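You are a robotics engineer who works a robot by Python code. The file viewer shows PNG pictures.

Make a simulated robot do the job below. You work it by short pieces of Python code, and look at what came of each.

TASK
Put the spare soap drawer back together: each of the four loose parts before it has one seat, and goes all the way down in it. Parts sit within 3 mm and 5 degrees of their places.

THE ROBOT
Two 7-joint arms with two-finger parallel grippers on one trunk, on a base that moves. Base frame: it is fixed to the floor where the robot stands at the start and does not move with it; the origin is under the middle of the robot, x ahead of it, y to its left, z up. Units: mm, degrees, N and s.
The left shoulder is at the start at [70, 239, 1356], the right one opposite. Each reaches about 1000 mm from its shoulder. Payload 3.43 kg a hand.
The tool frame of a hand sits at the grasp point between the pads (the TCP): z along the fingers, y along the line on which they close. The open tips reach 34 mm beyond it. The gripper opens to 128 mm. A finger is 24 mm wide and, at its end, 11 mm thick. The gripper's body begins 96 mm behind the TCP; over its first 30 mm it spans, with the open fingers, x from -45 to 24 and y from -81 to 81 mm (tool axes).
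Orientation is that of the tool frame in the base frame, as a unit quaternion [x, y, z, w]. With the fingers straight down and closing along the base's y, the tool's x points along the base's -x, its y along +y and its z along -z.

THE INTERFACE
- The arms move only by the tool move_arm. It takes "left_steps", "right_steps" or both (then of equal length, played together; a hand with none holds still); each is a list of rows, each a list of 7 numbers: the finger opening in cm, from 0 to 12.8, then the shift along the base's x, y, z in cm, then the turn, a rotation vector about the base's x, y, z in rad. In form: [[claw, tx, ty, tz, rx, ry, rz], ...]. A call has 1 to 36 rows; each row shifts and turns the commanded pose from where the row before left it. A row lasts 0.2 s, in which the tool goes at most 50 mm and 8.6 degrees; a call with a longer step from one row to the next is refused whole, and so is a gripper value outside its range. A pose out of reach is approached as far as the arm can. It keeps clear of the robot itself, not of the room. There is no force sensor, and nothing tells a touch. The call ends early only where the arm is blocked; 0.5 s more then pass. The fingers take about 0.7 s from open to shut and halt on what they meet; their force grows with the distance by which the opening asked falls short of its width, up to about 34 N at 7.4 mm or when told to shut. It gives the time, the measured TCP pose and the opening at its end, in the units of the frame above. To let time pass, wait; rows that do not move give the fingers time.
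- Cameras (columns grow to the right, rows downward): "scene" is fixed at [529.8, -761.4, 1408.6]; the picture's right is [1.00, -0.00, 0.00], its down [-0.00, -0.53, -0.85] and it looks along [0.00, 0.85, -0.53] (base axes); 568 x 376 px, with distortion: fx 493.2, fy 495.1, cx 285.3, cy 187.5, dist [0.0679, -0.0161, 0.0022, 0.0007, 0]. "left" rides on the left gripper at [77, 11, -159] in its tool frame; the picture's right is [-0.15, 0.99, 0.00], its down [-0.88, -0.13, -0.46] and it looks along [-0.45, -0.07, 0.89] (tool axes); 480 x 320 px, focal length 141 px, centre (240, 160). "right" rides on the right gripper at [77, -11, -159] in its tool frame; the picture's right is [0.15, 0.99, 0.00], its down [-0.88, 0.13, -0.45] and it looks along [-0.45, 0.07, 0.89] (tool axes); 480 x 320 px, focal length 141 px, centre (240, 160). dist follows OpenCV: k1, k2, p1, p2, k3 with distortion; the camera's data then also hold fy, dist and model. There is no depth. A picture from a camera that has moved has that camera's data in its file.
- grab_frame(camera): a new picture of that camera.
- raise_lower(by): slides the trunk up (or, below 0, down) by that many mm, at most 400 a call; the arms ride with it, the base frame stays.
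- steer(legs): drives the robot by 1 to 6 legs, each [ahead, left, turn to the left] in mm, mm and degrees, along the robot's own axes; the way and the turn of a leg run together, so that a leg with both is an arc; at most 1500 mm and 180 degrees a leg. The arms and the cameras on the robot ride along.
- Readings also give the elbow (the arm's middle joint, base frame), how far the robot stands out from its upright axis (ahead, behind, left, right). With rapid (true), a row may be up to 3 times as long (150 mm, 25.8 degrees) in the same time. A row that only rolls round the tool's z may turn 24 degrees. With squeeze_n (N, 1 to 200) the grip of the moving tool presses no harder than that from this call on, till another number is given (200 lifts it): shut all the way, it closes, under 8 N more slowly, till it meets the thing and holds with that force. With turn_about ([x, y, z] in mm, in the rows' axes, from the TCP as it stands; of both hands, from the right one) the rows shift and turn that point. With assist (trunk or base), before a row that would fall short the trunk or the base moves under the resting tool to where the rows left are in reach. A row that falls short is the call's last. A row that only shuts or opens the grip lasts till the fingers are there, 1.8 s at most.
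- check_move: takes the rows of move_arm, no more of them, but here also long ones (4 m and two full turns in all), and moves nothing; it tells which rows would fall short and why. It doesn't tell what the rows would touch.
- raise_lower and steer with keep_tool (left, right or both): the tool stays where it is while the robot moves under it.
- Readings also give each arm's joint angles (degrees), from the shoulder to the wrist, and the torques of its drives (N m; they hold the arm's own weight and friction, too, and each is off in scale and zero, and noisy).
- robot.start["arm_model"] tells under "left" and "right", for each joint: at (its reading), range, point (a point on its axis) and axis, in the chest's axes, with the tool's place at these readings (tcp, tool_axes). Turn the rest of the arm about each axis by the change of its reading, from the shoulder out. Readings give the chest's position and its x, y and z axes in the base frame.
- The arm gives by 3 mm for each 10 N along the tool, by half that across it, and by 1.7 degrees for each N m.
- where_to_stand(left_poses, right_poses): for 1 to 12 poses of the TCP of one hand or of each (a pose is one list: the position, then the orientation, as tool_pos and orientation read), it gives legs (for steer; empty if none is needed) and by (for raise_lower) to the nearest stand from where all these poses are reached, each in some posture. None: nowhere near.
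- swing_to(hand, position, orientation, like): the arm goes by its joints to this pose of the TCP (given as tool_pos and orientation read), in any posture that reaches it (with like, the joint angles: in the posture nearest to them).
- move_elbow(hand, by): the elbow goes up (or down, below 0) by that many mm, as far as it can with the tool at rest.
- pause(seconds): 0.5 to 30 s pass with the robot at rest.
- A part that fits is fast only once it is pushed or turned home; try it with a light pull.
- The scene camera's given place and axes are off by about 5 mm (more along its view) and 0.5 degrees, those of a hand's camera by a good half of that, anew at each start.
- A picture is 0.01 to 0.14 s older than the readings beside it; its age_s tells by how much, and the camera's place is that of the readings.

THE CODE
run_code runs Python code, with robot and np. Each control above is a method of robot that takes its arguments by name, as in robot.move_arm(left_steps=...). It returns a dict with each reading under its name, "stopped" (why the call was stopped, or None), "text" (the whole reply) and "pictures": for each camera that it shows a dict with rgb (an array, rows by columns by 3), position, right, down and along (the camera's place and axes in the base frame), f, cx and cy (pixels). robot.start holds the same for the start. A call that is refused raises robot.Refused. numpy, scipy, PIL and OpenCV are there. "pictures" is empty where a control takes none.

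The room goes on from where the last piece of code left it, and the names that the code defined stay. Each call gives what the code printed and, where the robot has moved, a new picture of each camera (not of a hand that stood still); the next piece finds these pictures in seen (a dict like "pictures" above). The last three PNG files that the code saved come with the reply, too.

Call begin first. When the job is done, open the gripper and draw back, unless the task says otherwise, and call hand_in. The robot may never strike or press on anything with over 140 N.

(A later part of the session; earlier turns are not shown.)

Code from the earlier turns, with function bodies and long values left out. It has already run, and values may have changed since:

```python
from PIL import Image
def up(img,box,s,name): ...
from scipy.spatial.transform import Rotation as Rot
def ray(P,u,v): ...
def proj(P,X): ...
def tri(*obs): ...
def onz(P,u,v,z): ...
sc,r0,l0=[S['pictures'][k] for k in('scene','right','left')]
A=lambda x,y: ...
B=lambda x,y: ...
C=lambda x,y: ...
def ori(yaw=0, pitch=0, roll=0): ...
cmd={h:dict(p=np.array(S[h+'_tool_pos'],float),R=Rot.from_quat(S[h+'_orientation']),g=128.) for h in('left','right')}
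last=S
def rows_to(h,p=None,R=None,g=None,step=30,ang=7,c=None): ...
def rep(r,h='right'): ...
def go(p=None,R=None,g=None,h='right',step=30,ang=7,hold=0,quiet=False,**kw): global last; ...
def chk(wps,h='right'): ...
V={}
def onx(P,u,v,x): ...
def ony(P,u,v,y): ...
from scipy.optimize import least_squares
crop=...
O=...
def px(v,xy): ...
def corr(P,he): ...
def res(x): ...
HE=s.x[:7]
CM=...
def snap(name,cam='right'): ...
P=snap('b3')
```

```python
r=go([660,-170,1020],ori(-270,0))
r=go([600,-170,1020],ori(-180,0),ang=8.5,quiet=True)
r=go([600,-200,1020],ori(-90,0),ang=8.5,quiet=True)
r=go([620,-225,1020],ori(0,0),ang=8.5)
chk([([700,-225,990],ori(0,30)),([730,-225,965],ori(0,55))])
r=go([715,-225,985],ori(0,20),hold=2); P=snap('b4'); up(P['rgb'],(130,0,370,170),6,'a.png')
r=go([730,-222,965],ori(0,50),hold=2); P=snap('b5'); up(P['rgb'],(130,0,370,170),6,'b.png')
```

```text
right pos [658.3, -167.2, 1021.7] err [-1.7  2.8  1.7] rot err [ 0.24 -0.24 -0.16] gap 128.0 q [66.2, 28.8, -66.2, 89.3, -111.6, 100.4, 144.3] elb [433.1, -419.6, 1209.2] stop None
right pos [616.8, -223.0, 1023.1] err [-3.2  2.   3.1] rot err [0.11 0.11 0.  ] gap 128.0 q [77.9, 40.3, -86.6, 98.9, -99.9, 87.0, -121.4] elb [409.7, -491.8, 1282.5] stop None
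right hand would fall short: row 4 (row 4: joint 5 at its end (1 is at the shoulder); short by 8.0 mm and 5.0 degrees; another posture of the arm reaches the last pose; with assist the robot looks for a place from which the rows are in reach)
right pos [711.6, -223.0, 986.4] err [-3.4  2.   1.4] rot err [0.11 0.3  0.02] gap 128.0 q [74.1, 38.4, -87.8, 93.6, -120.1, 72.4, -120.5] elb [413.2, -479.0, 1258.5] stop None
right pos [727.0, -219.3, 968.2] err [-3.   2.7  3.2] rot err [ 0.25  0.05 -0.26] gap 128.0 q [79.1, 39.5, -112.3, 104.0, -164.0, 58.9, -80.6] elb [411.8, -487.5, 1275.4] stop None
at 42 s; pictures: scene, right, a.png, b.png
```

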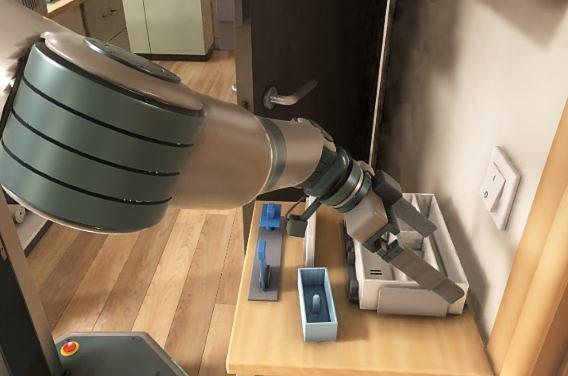

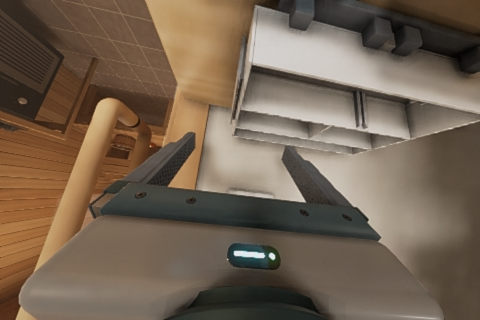

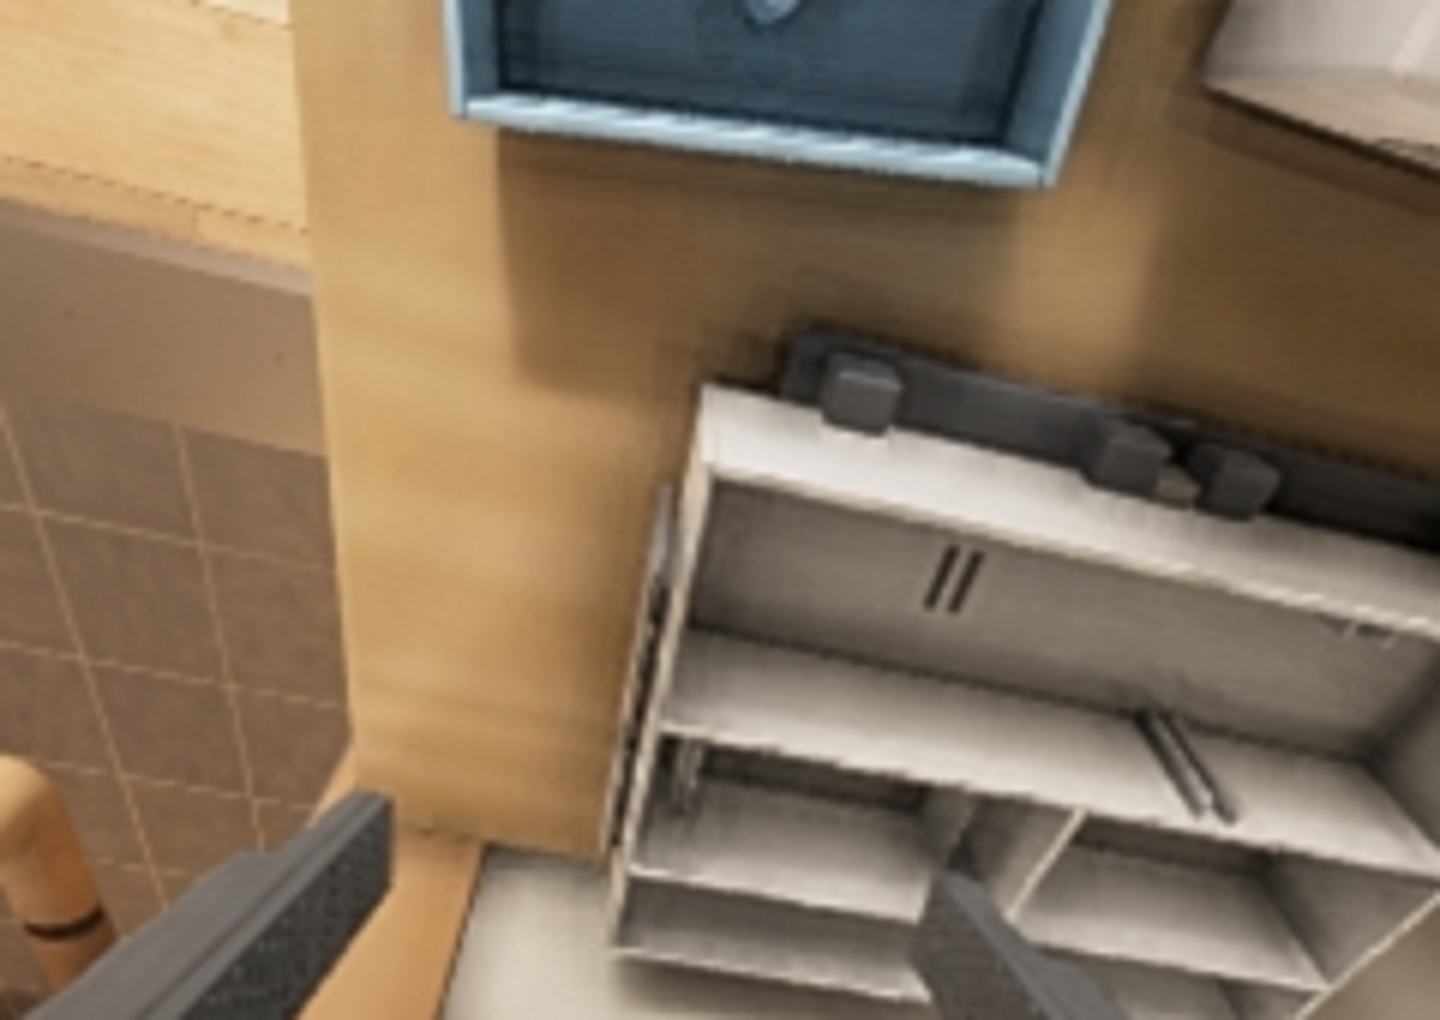

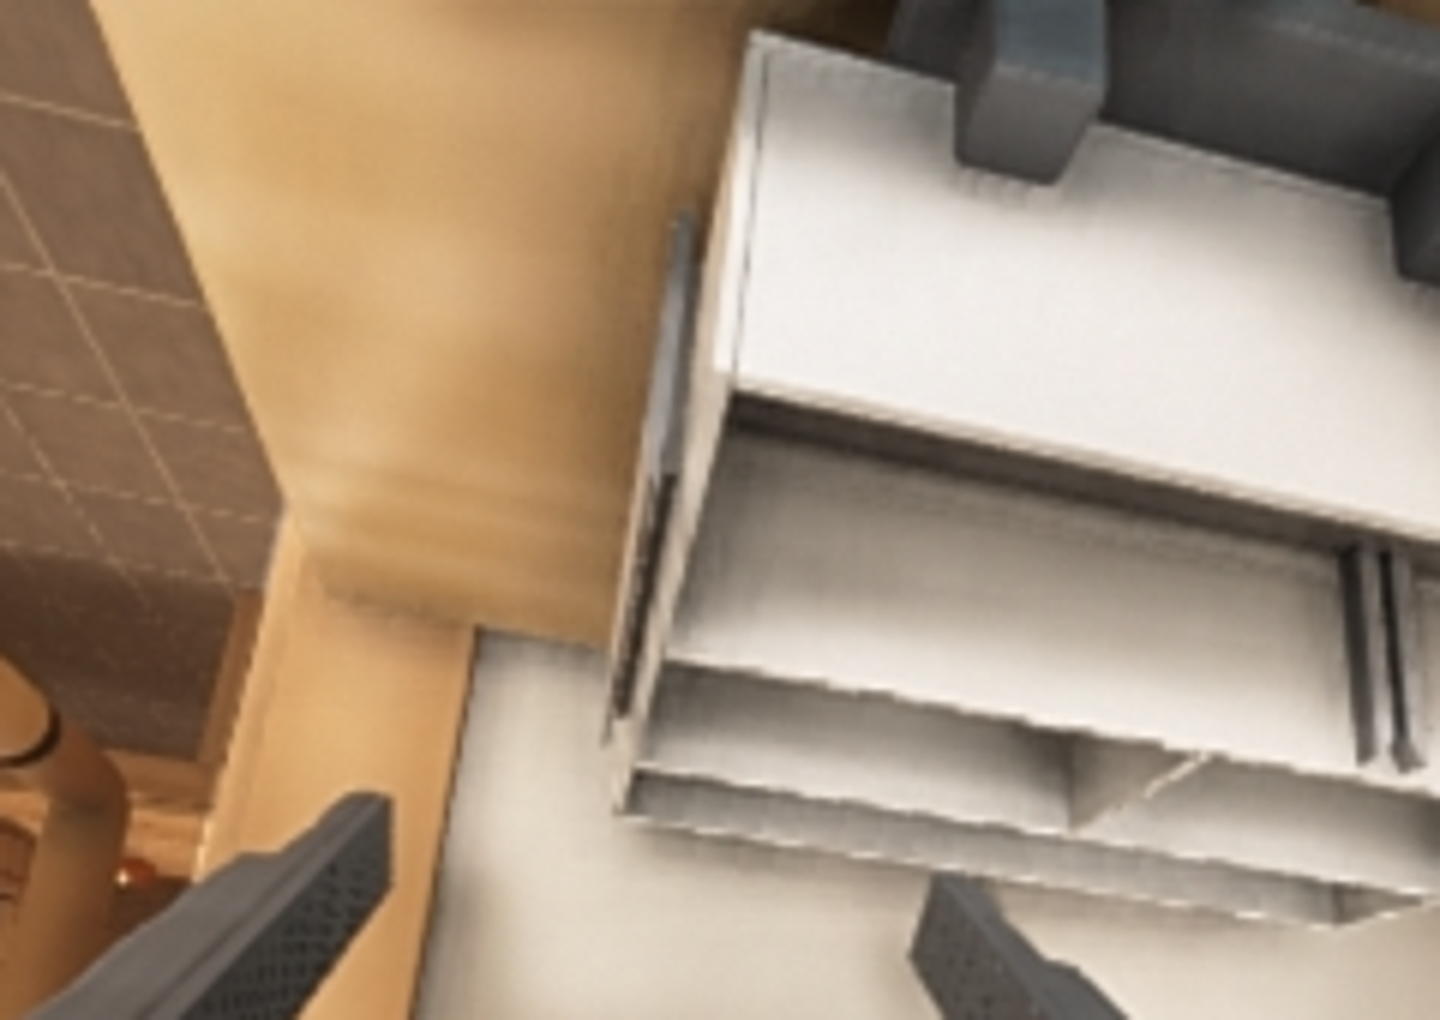

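```python
r=go([700,-222,1000],ori(0,25))
chk([([380,130,1260],ori())],h='left')
chk([([330,200,1260],ori())],h='left')
chk([([715,-50,985],ori(0,35))])
```

```text
right pos [697.6, -219.0, 1001.0] err [-2.4  3.   1. ] rot err [ 0.14 -0.07 -0.09] gap 128.0 q [92.9, 37.6, -116.5, 101.1, -120.0, 56.7, -102.7] elb [428.2, -479.0, 1360.9] stop None
every row is in reach
left hand would fall short: row 2 (row 2: joint 4 at its end (1 is at the shoulder); short by 27.0 mm and 0.0 degrees; the last pose is in reach with the trunk moved by -50.0 mm; with assist the robot looks for a place from which the rows are in reach)
every row is in reach
at 44 s; pictures: scene, right
```

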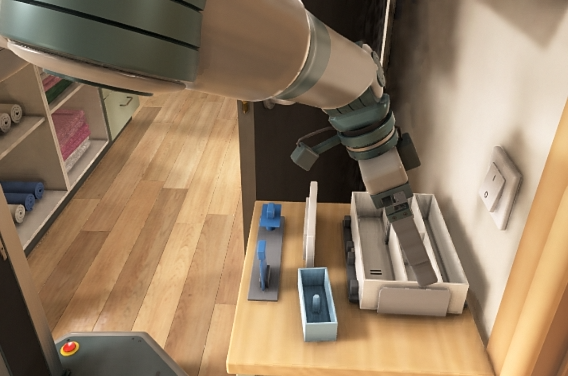

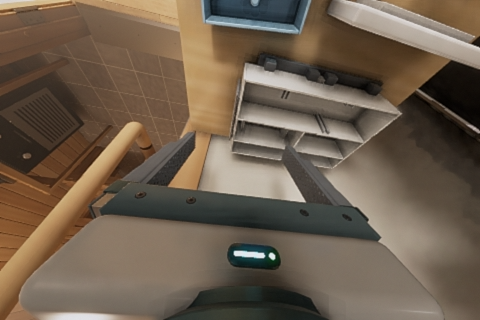

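```python
print('latch',tri((sc,245,106),(r0,452,168),(l0,276.5,119)))
print('door bottom edge',onz(r0,292,107,0),onz(l0,251,95,0),onz(l0,256,95,0))
chk([([385,75,1290],ori())],h='left')
```

```text
latch (array([ 445.2,  163.9, 1021.4]), [7.4, 4.7, 3.3])
door bottom edge [439.7 160.7   0. ] [432.8 174.7   0. ] [439.3 218.5   0. ]
every row is in reach
at 44 s; pictures: scene
```

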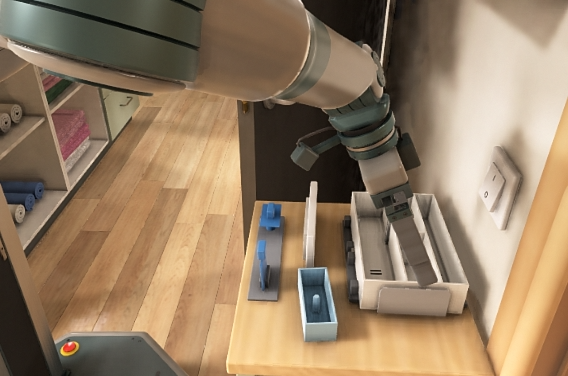

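```python
r=go([385,66,1290],ori(),h='left')
r=go([720,-50,980],ori(0,33),hold=2); P=snap('b6'); up(P['rgb'],(120,0,360,170),6,'a.png')
chk([([620,-45,990],ori(0,35)),([620,-45,980],ori(0,45))])
r=go([620,-45,990],ori(0,35),hold=2); P=snap('b7'); up(P['rgb'],(120,0,360,170),6,'b.png')
```

```text
left pos [383.6, 68.4, 1291.8] err [-1.4  2.4  1.8] rot err [0.11 0.   0.  ] gap 128.1 q [153.4, 15.2, -129.3, 129.8, 140.1, -50.8, 73.1] elb [275.5, 326.2, 1723.1] stop None
right pos [716.2, -47.8, 982.7] err [-3.8  2.2  2.7] rot err [ 0.02  0.01 -0.47] gap 128.0 q [86.5, 17.7, -112.5, 93.6, -131.7, 64.2, -86.5] elb [485.3, -340.1, 1316.4] stop None
every row is in reach
right pos [617.7, -44.1, 991.9] err [-2.3  0.9  1.9] rot err [ 0.07  0.09 -0.22] gap 128.0 q [87.0, 19.6, -114.3, 113.1, -139.3, 76.0, -71.6] elb [481.6, -355.2, 1320.5] stop None
at 50 s; pictures: scene, right, left, a.png, b.png
```

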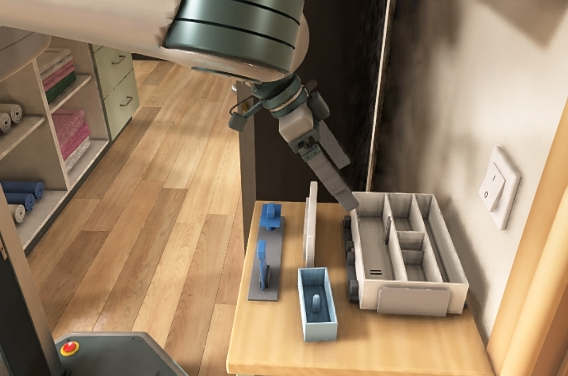

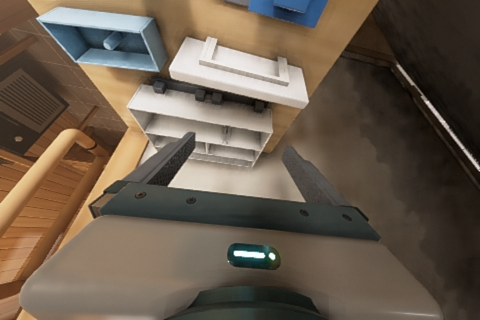

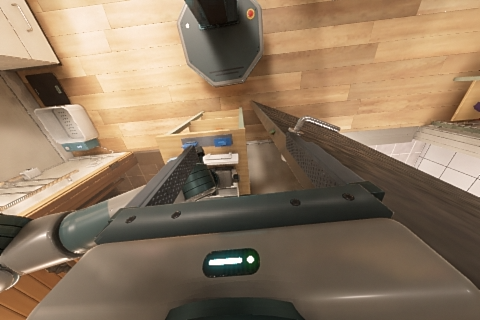

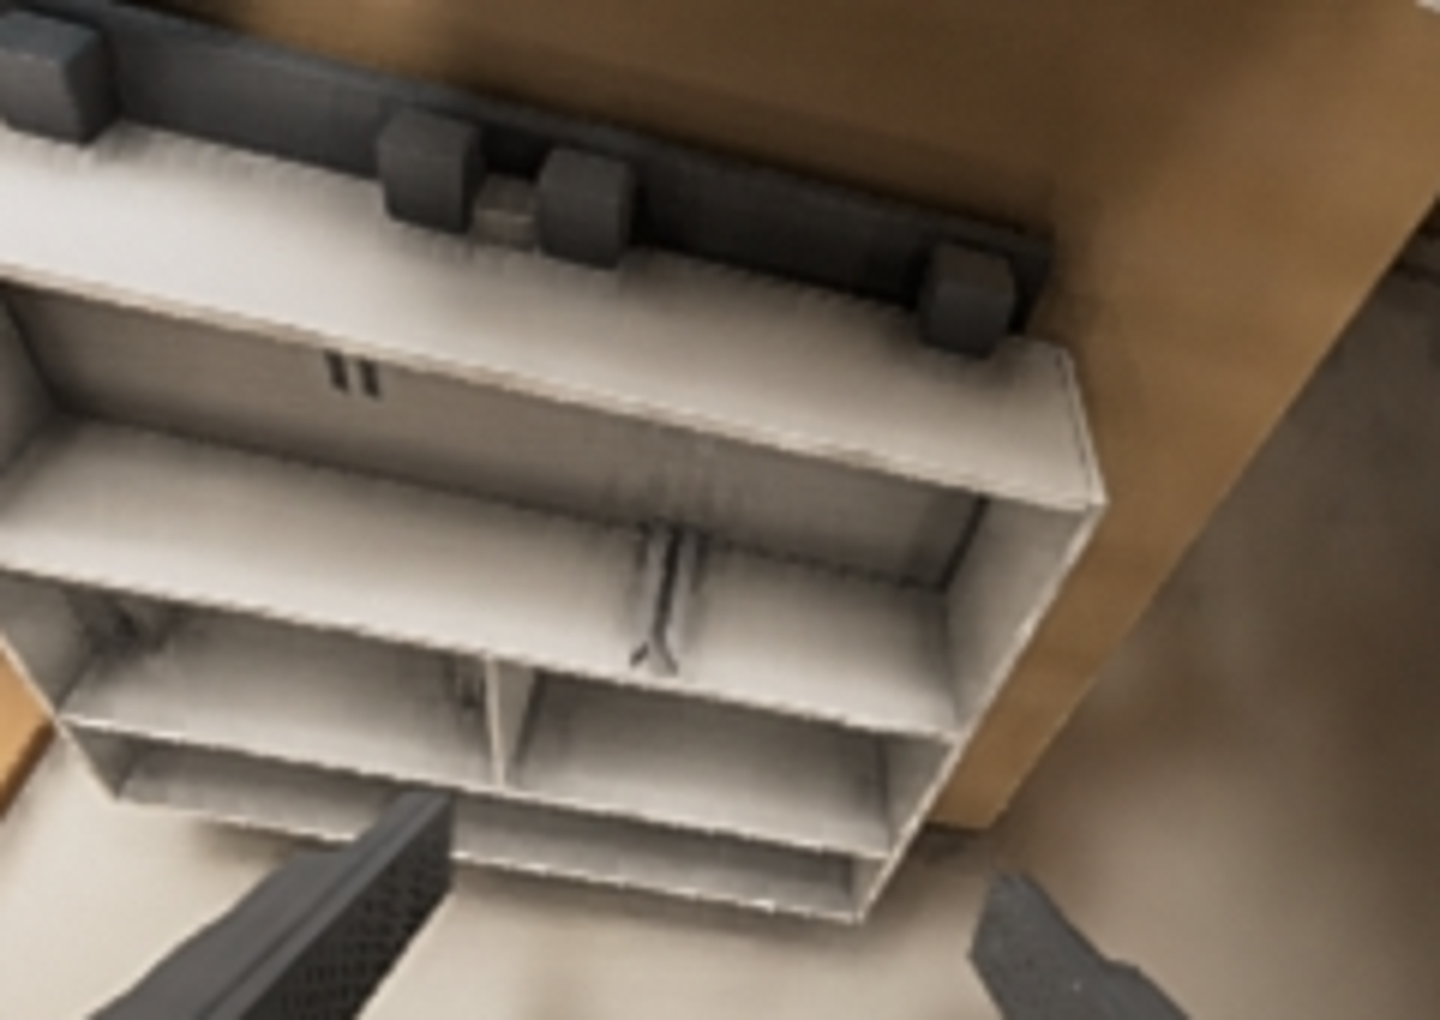

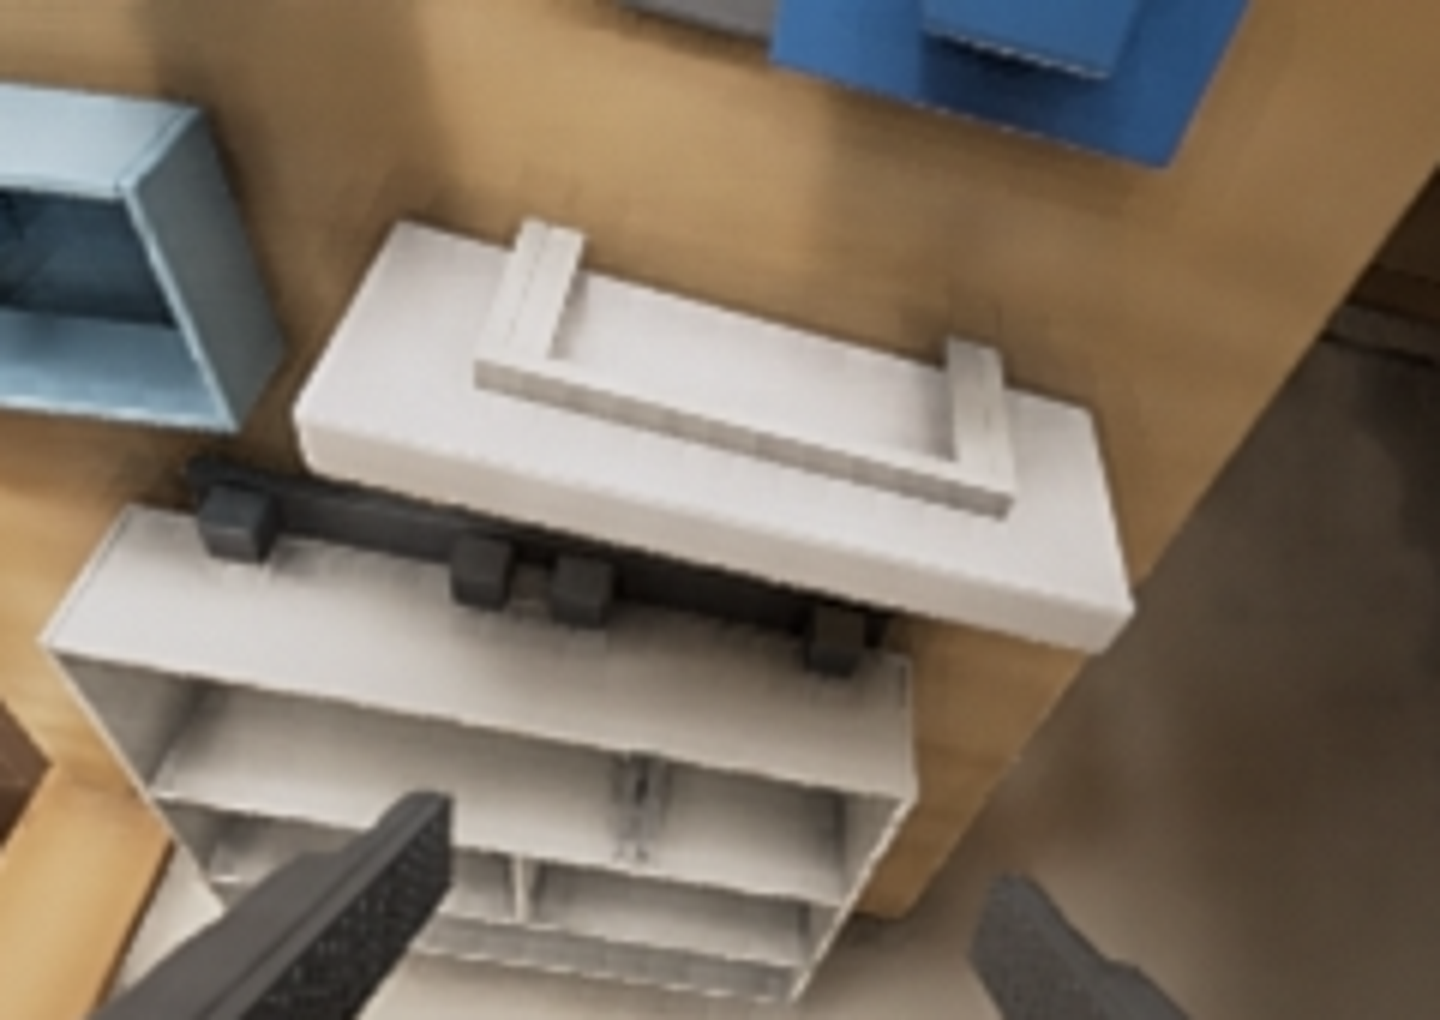

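```python
chk([([620,-45,980],ori(0,45)),([560,-45,980],ori(0,42)),([550,-155,975],ori(0,42))])
r=go([625,-45,978],ori(0,44),hold=2); P=snap('b8'); up(P['rgb'],(120,0,360,170),6,'a.png')
r=go([555,-45,980],ori(0,42),hold=2); P=snap('b9'); up(P['rgb'],(120,0,360,170),6,'b.png')
r=go([555,-155,975],ori(0,42),hold=2); P=snap('b10'); up(P['rgb'],(120,0,360,170),6,'c.png')
```

```text
every row is in reach
right pos [622.6, -43.4, 981.6] err [-2.4  1.6  3.6] rot err [-0.02  0.21 -0.26] gap 128.0 q [83.9, 18.5, -117.1, 114.3, -152.2, 80.5, -65.6] elb [480.7, -347.1, 1297.9] stop None
right pos [551.9, -43.7, 982.2] err [-3.1  1.3  2.2] rot err [ 0.08 -0.09 -0.21] gap 128.0 q [82.4, 18.1, -117.4, 124.4, -152.5, 89.5, -60.5] elb [481.8, -345.8, 1283.6] stop None
right pos [552.3, -152.8, 977.9] err [-2.7  2.2  2.9] rot err [ 0.19  0.06 -0.17] gap 128.0 q [84.2, 33.8, -122.9, 130.6, -160.1, 82.0, -64.0] elb [437.6, -454.4, 1300.4] stop None
at 54 s; pictures: scene, right, a.png, b.png, c.png
```

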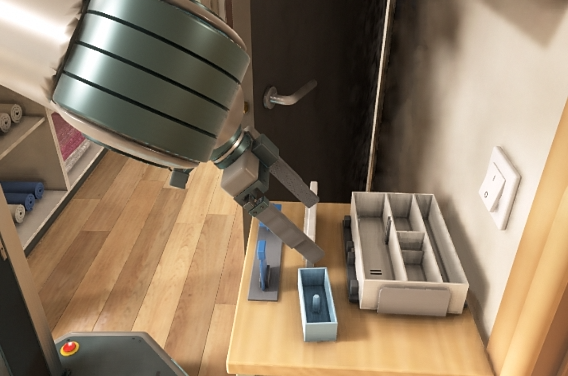

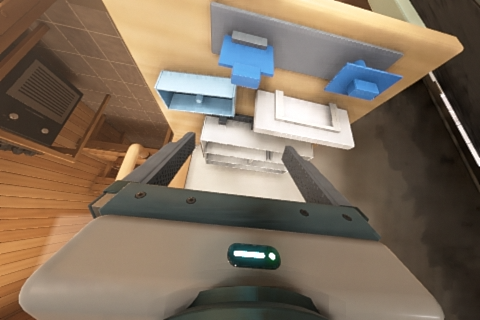

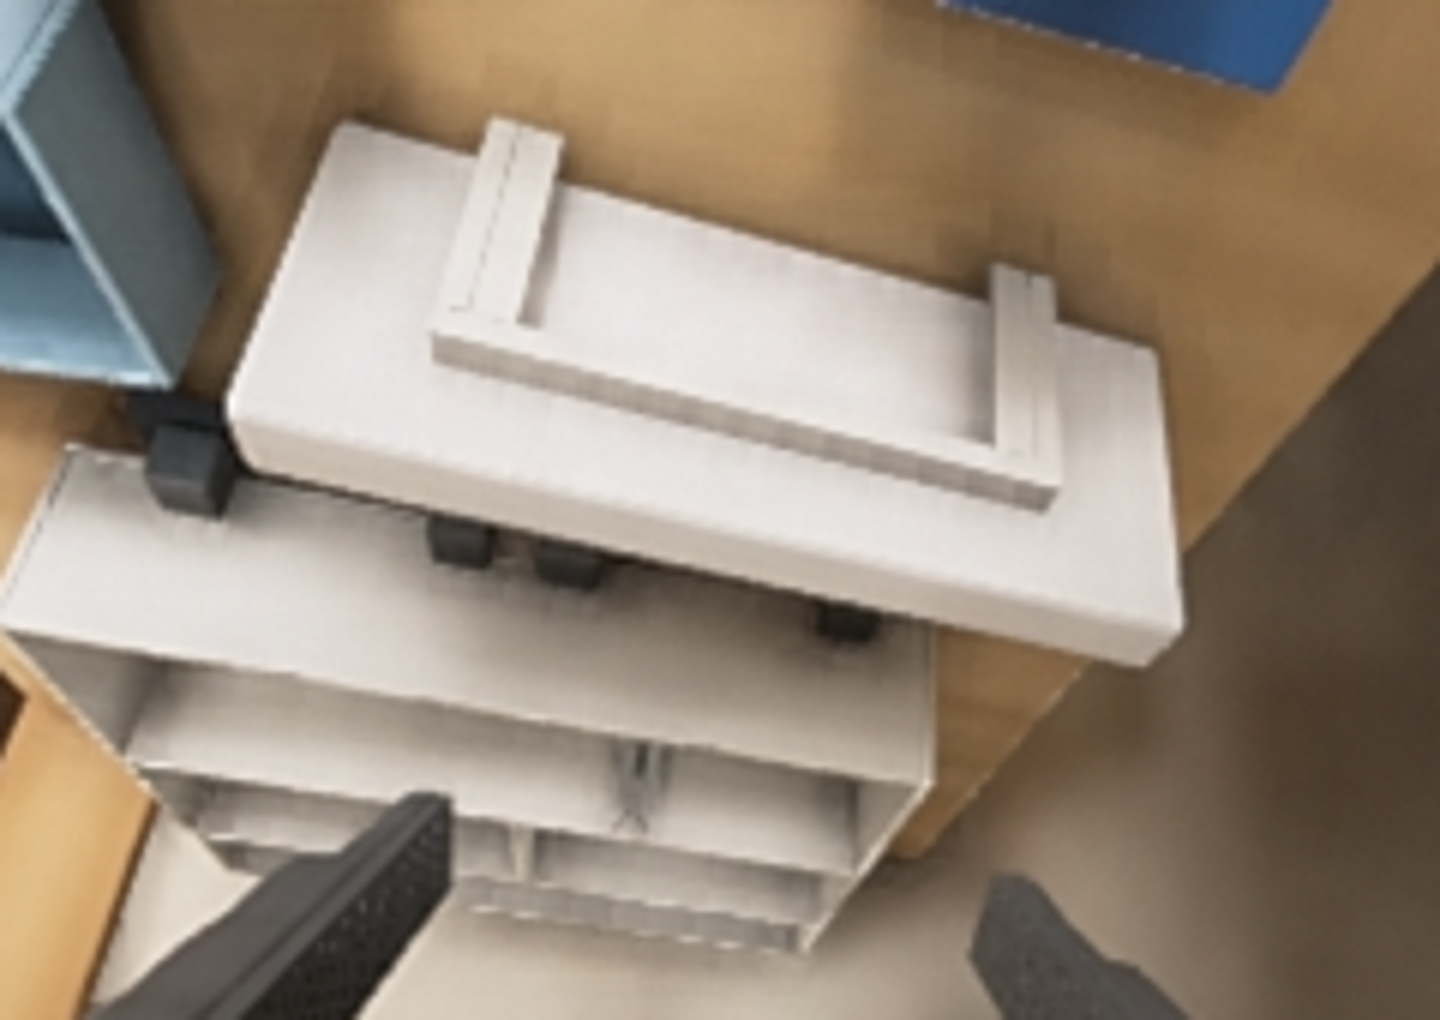

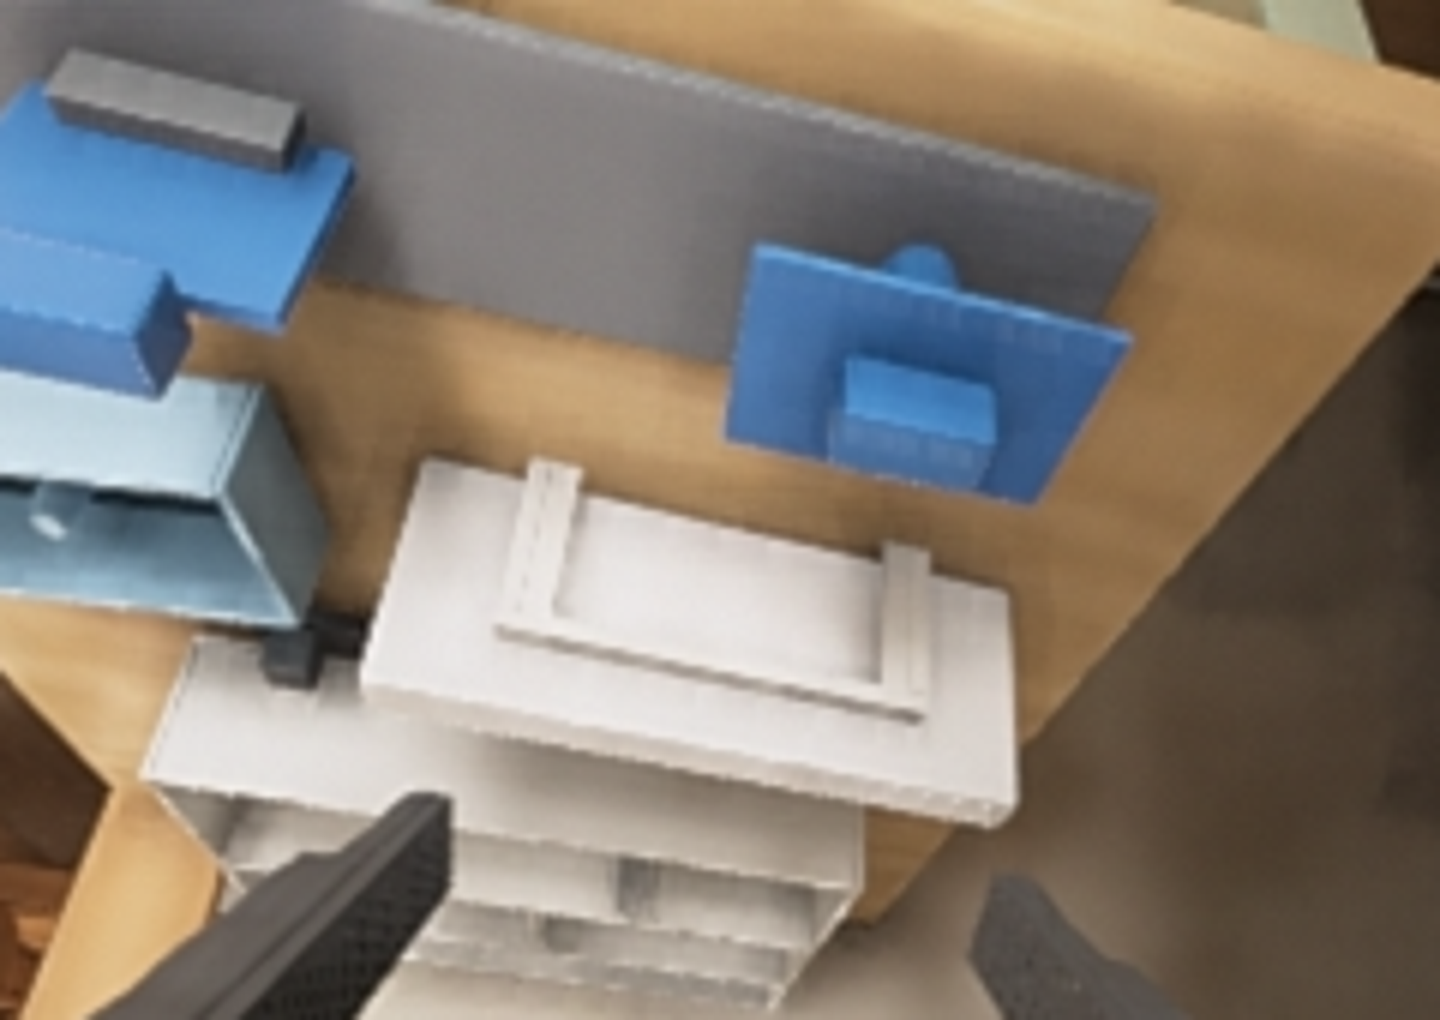

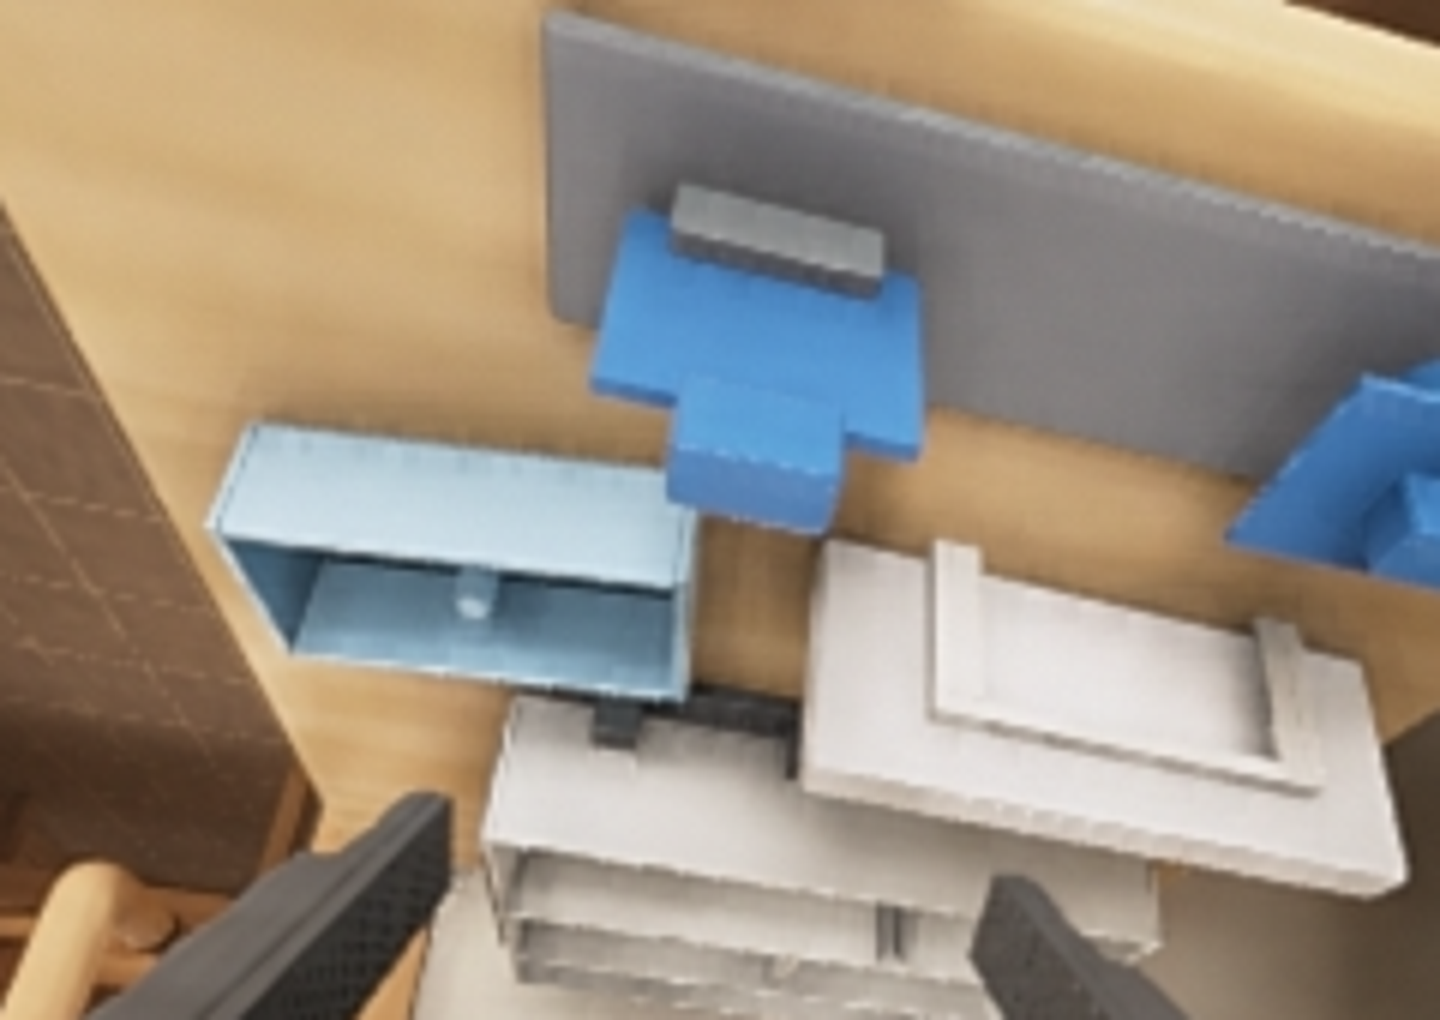

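```python
r=go([560,-160,1010],ori(0,0))
crop.update({'b1':(110,0,6),'b2':(110,0,6),'b3':(80,0,5),'b4':(130,0,6),'b5':(130,0,6),'b6':(120,0,6),'b7':(120,0,6),'b8':(120,0,6),'b9':(120,0,6),'b10':(120,0,6)})
O.update({
'b1':dict(Dnr=(274,327),Dnl=(988,490),Bnr=(378,246),Bnl=(965,385),Gbr=(475,238),Gbl=(882,340),Cnr=(1278,160),Cfr=(1069,680),Cfl=(1218,695),peg=(1236,476),II=(787,644),Mnr=(1357,541)),
'b2':dict(Dnl=(1098,392),Bnl=(1098,127),Dfl=(808,931),Gbl=(966,33),Gtl=(930,265),Gtr=(203,90),II=(815,496),Cfr=(1185,580),Cfl=(1383,605),J1=(650,749),J2=(472,718)),
'b3':dict(Dnr=(103,302),Dnl=(1043,482),Bnl=(1072,185),Dfl=(825,725),Gbl=(953,110),Gtl=(897,392),Gtr=(288,265),Cfr=(1138,528),Cfl=(1302,549)),
'b4':dict(Dnl=(697,460),Bnl=(703,384),Dnr=(610,952),Cnr=(450,117),Cfr=(1055,188),II=(954,579),Gbl=(662,487)),
'b5':dict(Dnl=(713,372),Bnl=(750,30),Dnr=(612,812),Gbl=(675,212),Gtl=(650,475)),
'b6':dict(Dfl=(1107,500),Bfl=(1070,345),Dfr=(865,921),Dnr=(115,800),J1=(490,655),J2=(500,787),slot=(666,590)),
'b7':dict(Dnl=(38,640),Dfl=(917,797),Bnl=(130,506),Bfl=(910,655),Dfr=(795,1002),Knr=(772,63),Kfr=(1168,167),Cfr=(238,432),Cfl=(135,183),Rbn=(525,218),Rtn=(476,357),Rbf=(1000,347),Rtf=(1015,495),Pbn=(400,221),Pbf=(1090,408),Ptn=(294,410),Ptf=(1135,607)),
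'b8':dict(Rbn=(492,117),Rtn=(430,331),Rbf=(1052,278),Rtf=(1062,485),Pbn=(340,121),Pbf=(1157,350),Ptn=(226,408),Ptf=(1186,625),Dfl=(935,782),Bnl=(67,446),Kfr=(1275,93),Cfr=(172,389)),
'b9':dict(Rbn=(532,457),Rtn=(497,625),Rbf=(930,550),Rtf=(925,712),Pbn=(423,460),Pbf=(1010,592),Ptn=(360,682),Ptf=(1020,803),Knl=(757,247),Kfl=(1133,339),Kfr=(1035,505),Knr=(724,437),Tnl_=(845,413),Tfl_=(996,443),Tnr_=(830,458),Tfr_=(976,492),Dnl=(140,775),Dfl=(864,890),Vbf=(348,153),Vtf=(275,317),Ufl=(135,337),Ufr=(158,398)),
'b10':dict(Vbn=(630,208),Vbf=(918,277),Vtn=(590,377),Vtf=(924,445),Unl=(668,440),Ufl=(845,477),Unr=(665,498),Ufr=(826,535),Mnl=(545,22),Mnr=(550,318),Cnl=(205,523),Cfl=(693,590),Cfr=(687,701),Cnr=(289,658),peg=(473,603),Rbn=(932,540),Rtn=(930,712),Rbf=(1296,624),Rtf=(1323,783),Pbn=(826,540),Pbf=(1362,660),Ptn=(802,768),Ptf=(1408,872),Knl=(1365,378),Knr=(1226,540),Dnl=(481,836)),
})
del O['b6']['slot']
O['a7'].update(Ufl=(392,120),Ufr=(432,123),Unl=(391,258),Unr=(431,265),Vtn=(428,330),Vtf=(436,60))
O['a1'].update(Unl=(812,158),Unr=(805,190),Tfr_=(1238,286),Tnr_=(1155,272),Vbn=(752,160))
O['a4'].update(Ptn=(452,240),Ptf=(1093,405),Tnr_=(884,57),Tfr_=(990,72))
O['a6'].update(Ptf=(800,78),Tfl_=(458,230),Tfr_=(497,236),Tnl_=(452,360),Tnr_=(490,367))
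def base(P):
    # averaged nominal camera pose from the camera's reading, the tool's reading (and the command)
    Rc=np.c_[P['right'],P['down'],P['along']];U,_,Vt=np.linalg.svd(Rc);Rc=Rot.from_matrix(U@Vt)
    Rt=Rot.concatenate([Rc*RM.inv(),P['tR']]).mean()
    t=0.5*(P['position']-Rt.apply(PM))+0.5*P['tp']
    return t,Rt
PM=np.array([77,-11,-159.])
ms=[];ps=[]
for v,P in V.items():
    Rc=np.c_[P['right'],P['down'],P['along']];U,_,Vt=np.linalg.svd(Rc);ms.append(P['tR'].inv()*Rot.from_matrix(U@Vt));ps.append(P['tR'].inv().apply(P['position']-P['tp']))
RM=Rot.concatenate(ms).mean();print(np.mean(ps,0),np.std(ps,0),RM.as_matrix().round(4))
for P in V.values():P['t0'],P['R0']=base(P)
def cam(P,he,d=np.zeros(6)):
    t=P['t0']+d[:3];Rt=Rot.from_rotvec(np.radians(d[3:]))*P['R0']
    Rc=(Rt*RM*Rot.from_rotvec(np.radians(he[3:6]))).as_matrix()
    return dict(position=t+Rt.apply(PM+he[:3]),right=Rc[:,0],down=Rc[:,1],along=Rc[:,2],f=141.4*(1+he[6]/100),cx=239.5,cy=159.5,rgb=P['rgb'],t=t,R=Rt,gap=P['gap'])
names=sorted({n for o in O.values() for n in o});vs=list(O)
X0=np.array([tri(*[(V[v],*px(v,o[n])) for v,o in O.items() if n in o])[0] for n in names])
def res(x):
    he=x[:7];D=x[7:7+6*len(vs)].reshape(-1,6);X=x[7+6*len(vs):].reshape(-1,3);out=[]
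    for v,d in zip(vs,D):
        Q=cam(V[v],he,d);o=O[v]
        out.append(((proj(Q,X[[names.index(n) for n in o]])-np.array([px(v,xy) for xy in o.values()]))/.35).ravel())
    return np.r_[np.concatenate(out),he[:3]/2,he[3:6]/.3,he[6]/.1,(D[:,:3]/.55).ravel(),(D[:,3:]/.08).ravel()]
s=least_squares(res,np.r_[np.zeros(7+6*len(vs)),X0.ravel()],loss='soft_l1',f_scale=1.5)
HE=s.x[:7];print(HE.round(2),np.sqrt(np.mean(s.fun**2)),np.abs(s.fun).max())
DV=dict(zip(vs,s.x[7:7+6*len(vs)].reshape(-1,6)))
PT=dict(zip(names,s.x[7+6*len(vs):].reshape(-1,3)))
for n in names:print(n,PT[n].round(1))
for v in vs:print(v,DV[v].round(2))
```

```text
right pos [556.8, -159.1, 1012.0] err [-3.2  0.9  2. ] rot err [-0.11  0.11 -0.23] gap 128.0 q [97.1, 32.8, -117.2, 109.4, -92.2, 66.2, -104.1] elb [445.7, -446.7, 1388.3] stop None
[  77.19655709  -11.26923968 -158.3648654 ] [0.70841935 1.15566174 0.89319983] [[ 1.469e-01 -8.805e-01 -4.507e-01]
 [ 9.891e-01  1.305e-01  6.740e-02]
 [-5.000e-04 -4.557e-01  8.901e-01]]
[ 0.44 -1.75  0.41 -0.35  0.2   0.09  0.03] 0.9021083006084837 6.294773827248963
Bfl [652.   11.4 858.9]
Bnl [ 642.2 -227.8  857.6]
Bnr [ 640.1 -338.6 1228.9]
Cfl [ 548.7 -170.6  886.7]
Cfr [ 594.  -168.2  886.8]
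Cnl [ 555.4 -286.6  886.1]
Cnr [ 600.8 -283.2  886.4]
Dfl [652.7  11.8 915.1]
Dfr [805.8   6.5 912.7]
Dnl [ 642.2 -227.9  915. ]
Dnr [ 791.9 -234.1  914. ]
Gbl [ 666.8 -235.6  857.5]
Gbr [ 749.7 -254.2  911.9]
Gtl [ 669.8 -234.3  906.9]
Gtr [ 763.7 -238.2  906.3]
II [ 677.6 -149.1  860.4]
J1 [ 711.6 -109.8  914.4]
J2 [ 759.8 -110.9  914.2]
Kfl [485.4  14.9 881.9]
Kfr [520.6  13.3 882.7]
Knl [481.8 -54.7 882. ]
Knr [517.3 -56.1 883. ]
Mfr [526.1  17.2 852. ]
Mnl [ 469.8 -204.3  851.1]
Mnr [ 516.2 -206.2  852.1]
Pbf [576.1  32.9 849.9]
Pbn [ 563.4 -134.8  850. ]
Ptf [576.5  33.5 921.9]
Ptn [ 562.7 -134.5  923.9]
Rbf [567.3   5.4 848.8]
Rbn [ 559.2 -106.5  848.2]
Rtf [568.8   5.7 902.5]
Rtn [ 559.4 -105.9  904.2]
Tfl [466.4  82.8 840.6]
Tfl_ [496.   -6.1 899.6]
Tfr_ [506.   -6.2 900.2]
Tnl_ [494.7 -35.4 900.6]
Tnr_ [506.2 -35.6 897.4]
Ufl [ 486.5 -147.   921.8]
Ufr [ 495.6 -147.4  923.7]
Unl [ 485.7 -175.   921.1]
Unr [ 495.4 -174.9  922.1]
Vbf [ 493.1 -132.8  856.9]
Vbn [ 491.7 -189.1  855.2]
Vtf [ 491.4 -132.3  905.3]
Vtn [ 489.1 -189.5  905.4]
peg [ 574.6 -227.2  880.8]
a1 [-0.45  0.19 -0.09 -0.03 -0.   -0.06]
a2 [-0.39 -0.47  0.48 -0.01  0.03  0.01]
a3 [-0.19 -0.15  0.07 -0.01  0.    0.03]
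a4 [-0.    0.06  0.9   0.02  0.04 -0.02]
a6 [ 0.68  0.1  -0.05  0.   -0.03  0.02]
a7 [ 0.87  0.35 -0.73  0.01 -0.03 -0.01]
a9 [-1.45 -0.11 -0.11 -0.02  0.05 -0.02]
a11 [ 0.33  0.06 -0.12  0.01 -0.01 -0.  ]
a12 [-0.17  0.24  0.   -0.    0.02  0.02]
b1 [ 0.47  0.25  0.15  0.02 -0.    0.03]
b2 [-0.28  0.09  0.28  0.    0.   -0.01]
b3 [ 0.21 -0.07  0.17 -0.    0.01 -0.04]
b4 [ 0.22 -0.04 -0.52 -0.01 -0.01 -0.04]
b5 [ 0.03  0.09 -0.11  0.01 -0.03  0.02]
b6 [ 0.63 -0.    0.05 -0.01 -0.    0.01]
b7 [-0.27  0.24  0.55 -0.04  0.01 -0.  ]
b8 [-0.6  -0.45 -0.27 -0.01  0.03  0.02]
b9 [ 0.25  0.24  0.11 -0.01 -0.02 -0.01]
b10 [-0.19 -1.1  -0.76  0.   -0.    0.03]
at 55 s; pictures: scene, right
```

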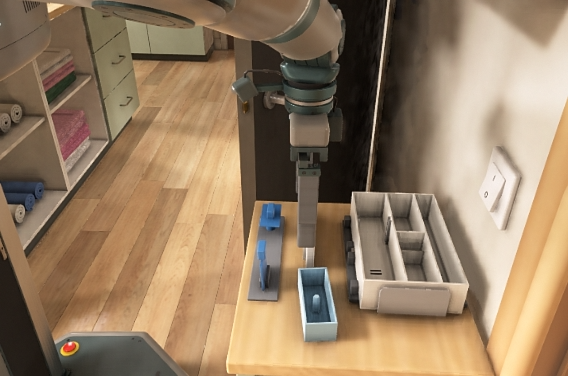

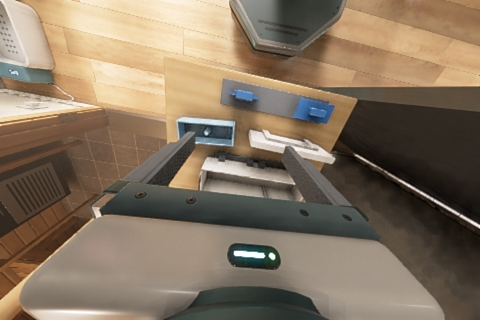

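```python
from scipy.special import erf
PAR=dict(
 Dx=723.2,Dy=-111.,Dz=914.5,Da=-2.5,DW=150.,DL=240.,DH=57.,Dt=2.4,w1=-12.,w2=37.,cw=1.5,ribz=-29.,rib1=-108.,rib2=-10.,Gw=100.,Gy=6.,Gt=3.,Gz=-8.,Gx=0.,Sy=62.,Sg=4.,Sr=2.5,Sd=3.,Sz=-8.,
 Cx=574.8,Cy=-227.2,Cz=886.5,Ca=3.2,CW=45.,CL=115.5,CH=38.,Ct=2.,
 Px=576.5,Py=-51.,Pz=924.,Pa=-4.6,PW=170.,PH=75.,Pt=13.,Rw=112.,Rd=6.5,Rz=-20.,Rl=11.,Rb=4.,
 Kx=501.3,Ky=-20.6,Kz=883.,Ka=-2.7,KW=35.,KL=70.,Kt=2.,Tw=10.,TL=30.,Th=17.,
 Vx=492.,Vy=-161.,Vz=905.4,Va=-1.5,VW=57.,VH=52.,Vt=3.,Uw=10.,UL=28.,Uh=17.,
 tz=848.5)
def boxes(p):
    B={}
    W,L,H,t=p['DW']/2,p['DL']/2,p['DH'],p['Dt']
    b=[((-W,-L,-H),(-W+t,L,0)),((W-t,-L,-H),(W,L,0)),((-W,-L,-H),(W,-L+t,0)),((-W,L-t,-H),(W,L,0)),((-W,-L,-H),(W,L,-H+t)),
       ((p['w1']-t/2,-L,-H),(p['w1']+t/2,L,0)),((p['w2']-t/2,-L,-H),(p['w2']+t/2,L,0)),((p['w1'],p['cw']-t/2,-H),(p['w2'],p['cw']+t/2,0)),
       ((p['w1'],p['rib1']-t/2,-H),(p['w2'],p['rib1']+t/2,p['ribz'])),((p['w1'],p['rib2']-t/2,-H),(p['w2'],p['rib2']+t/2,p['ribz'])),
       ((p['Gx']-p['Gw']/2,-L-p['Gy'],-H),(p['Gx']+p['Gw']/2,-L-p['Gy']+p['Gt'],p['Gz']-7)),
       ((p['Gx']-p['Gw']/2+3,-L-p['Gy'],-H),(p['Gx']+p['Gw']/2-3,-L-p['Gy']+p['Gt'],p['Gz'])),
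       ((p['Gx']-p['Gw']/2+9,-L-p['Gy']+p['Gt'],-H),(p['Gx']+p['Gw']/2-9,-L,p['Gz']-2))]
    for sg in(-1,1):
        y0,y1=sorted([p['Sy']+sg*p['Sg']/2,p['Sy']+sg*(p['Sg']/2+p['Sr'])])
        b+=[((-W+t,y0,-H),(-W+t+p['Sd'],y1,p['Sz'])),((p['w1']-t/2-p['Sd'],y0,-H),(p['w1']-t/2,y1,p['Sz']))]
    for yy in(-92,-12,12,92): b.append(((-W-13,yy-6.5,-66),(-W-.5,yy+6.5,-42)))
    b.append(((-W-17,-105,-66),(W+17,105,-H)))
    B['D']=b
    W,L,H,t=p['CW']/2,p['CL']/2,p['CH'],p['Ct']
    B['C']=[((-W,-L,-H),(-W+t,L,0)),((W-t,-L,-H),(W,L,0)),((-W,-L,-H),(W,-L+t,0)),((-W,L-t,-H),(W,L,0)),((-W,-L,-H),(W,L,-H+t)),((-4,-4,-H),(4,4,-5.5))]
    W,H,t,r=p['PW']/2,p['PH'],p['Pt']/2,p['Rw']/2
    B['P']=[((-t,-W,-H),(t,W,0)),((-t-p['Rd'],-r,-H),(-t,-r+p['Rl'],p['Rz'])),((-t-p['Rd'],r-p['Rl'],-H),(-t,r,p['Rz'])),((-t-p['Rd'],-r,p['Rz']-p['Rb']),(-t,r,p['Rz']))]
    B['K']=[((-p['KW']/2,-p['KL']/2,-p['Kt']),(p['KW']/2,p['KL']/2,0)),((-p['Tw']/2,-p['TL']/2,0),(p['Tw']/2,p['TL']/2,p['Th'])),((-6,-6,-31),(6,6,-p['Kt']))]
    B['V']=[((-p['Vt']/2,-p['VW']/2,-p['VH']),(p['Vt']/2,p['VW']/2,0)),((-p['Uw']/2,-p['UL']/2,0),(p['Uw']/2,p['UL']/2,p['Uh']))]
    return {k:np.array(v,float) for k,v in B.items()}
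def pose(p,o):
    R=Rot.from_euler('z',p[o+'a'],degrees=True)
    if o+'rx' in p: R=Rot.from_rotvec(np.radians([p[o+'rx'],p[o+'ry'],0]))*R
    return np.array([p[o+'x'],p[o+'y'],p[o+'z']]),R.as_matrix()
NOEDGE={'D':{12,17,18,19,20,21},'C':{5},'K':{2}}
def handboxes(gap):
    g=gap/2
    return np.array([((-13,g-.5,-100),(13,g+13,35)),((-13,-g-13,-100),(13,-g+.5,35)),((-15,g,-100),(15,g+20,5)),((-15,-g-20,-100),(15,-g,5)),((-50,-95,-128),(26,95,-94))],float)
def cast(Q,uv,p,B=None):
    B=B or boxes(p)
    d=Q['along']+np.outer((uv[:,0]-Q['cx'])/Q['f'],Q['right'])+np.outer((uv[:,1]-Q['cy'])/Q['f'],Q['down'])
    best=np.full(len(d),1e9);lab=np.zeros(len(d),np.int64)
    items=[(k,B[k],*pose(p,k)) for k in B]+[('H',handboxes(Q['gap']),Q['t'],Q['R'].as_matrix())]
    for io,(k,b,t,R) in enumerate(items):
        o=(Q['position']-t)@R;dl=d@R;dl=np.where(np.abs(dl)<1e-9,1e-9,dl)
        for ib,(lo,hi) in enumerate(b):
            t0=(lo-o)/dl;t1=(hi-o)/dl;tn=np.minimum(t0,t1);tf=np.maximum(t0,t1).min(1);ax=tn.argmax(1);tn=tn.max(1)
            m=(tn<tf)&(tn>0)&(tn<best-1e-6)
            if m.any():
                pl=(o+dl[m]*tn[m,None])[np.arange(m.sum()),ax[m]]
                best[m]=tn[m];lab[m]=(io+1)*10**6+ax[m]*10**5+np.round(pl*20).astype(int)+50000
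                if k=='H' or ib in NOEDGE.get(k,()):lab[m]=-1
    return lab,best
EI=[(a,b) for a in range(8) for b in range(a+1,8) if bin(a^b).count('1')==1]
def corners(bx): return np.array([[bx[(i>>k)&1][k] for k in range(3)] for i in range(8)])
def overlay(Q,p,box,s,name=None,objs=None,both=False):
    x0,y0,x1,y1=box
    im=np.array(Image.fromarray(Q['rgb']).crop(box).resize(((x1-x0)*s,(y1-y0)*s),Image.BICUBIC));raw=im.copy()
    B=boxes(p)
    for k in (objs or B):
        t,R=pose(p,k);pts=[]
        for ib,bx in enumerate(B[k]):
            if ib in NOEDGE.get(k,()):continue
            c=corners(bx)@R.T+t
            for a,b in EI:
                n=max(2,int(np.linalg.norm(c[a]-c[b])/1.5));pts.append(np.linspace(c[a],c[b],n))
        X=np.concatenate(pts);z=(X-Q['position'])@Q['along'];X=X[z>10];z=z[z>10];uv=proj(Q,X)
        lab,dep=cast(Q,uv,p,B);ok=dep>z-.3
        for u,v in uv[ok]:
            a,b=int((u+.5-x0)*s),int((v+.5-y0)*s)
            if 0<=a<im.shape[1]-1 and 0<=b<im.shape[0]-1: im[b:b+2,a:a+2]=(255,0,0)
    if both: im=np.concatenate([raw,im],1 if im.shape[1]<=im.shape[0]*1.0 else 0)
    if name:Image.fromarray(im).save(name)
    return im
for v in V:DV.setdefault(v,np.zeros(6))
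CQ=lambda v:cam(V[v],HE,DV.get(v,np.zeros(6)))
overlay(CQ('b1'),PAR,(130,10,370,180),6,'a.png');overlay(CQ('b10'),PAR,(140,0,380,170),6,'b.png');overlay(CQ('b6'),PAR,(100,0,340,170),6,'c.png');
```

```text
at 55 s; pictures: a.png, b.png, c.png
```

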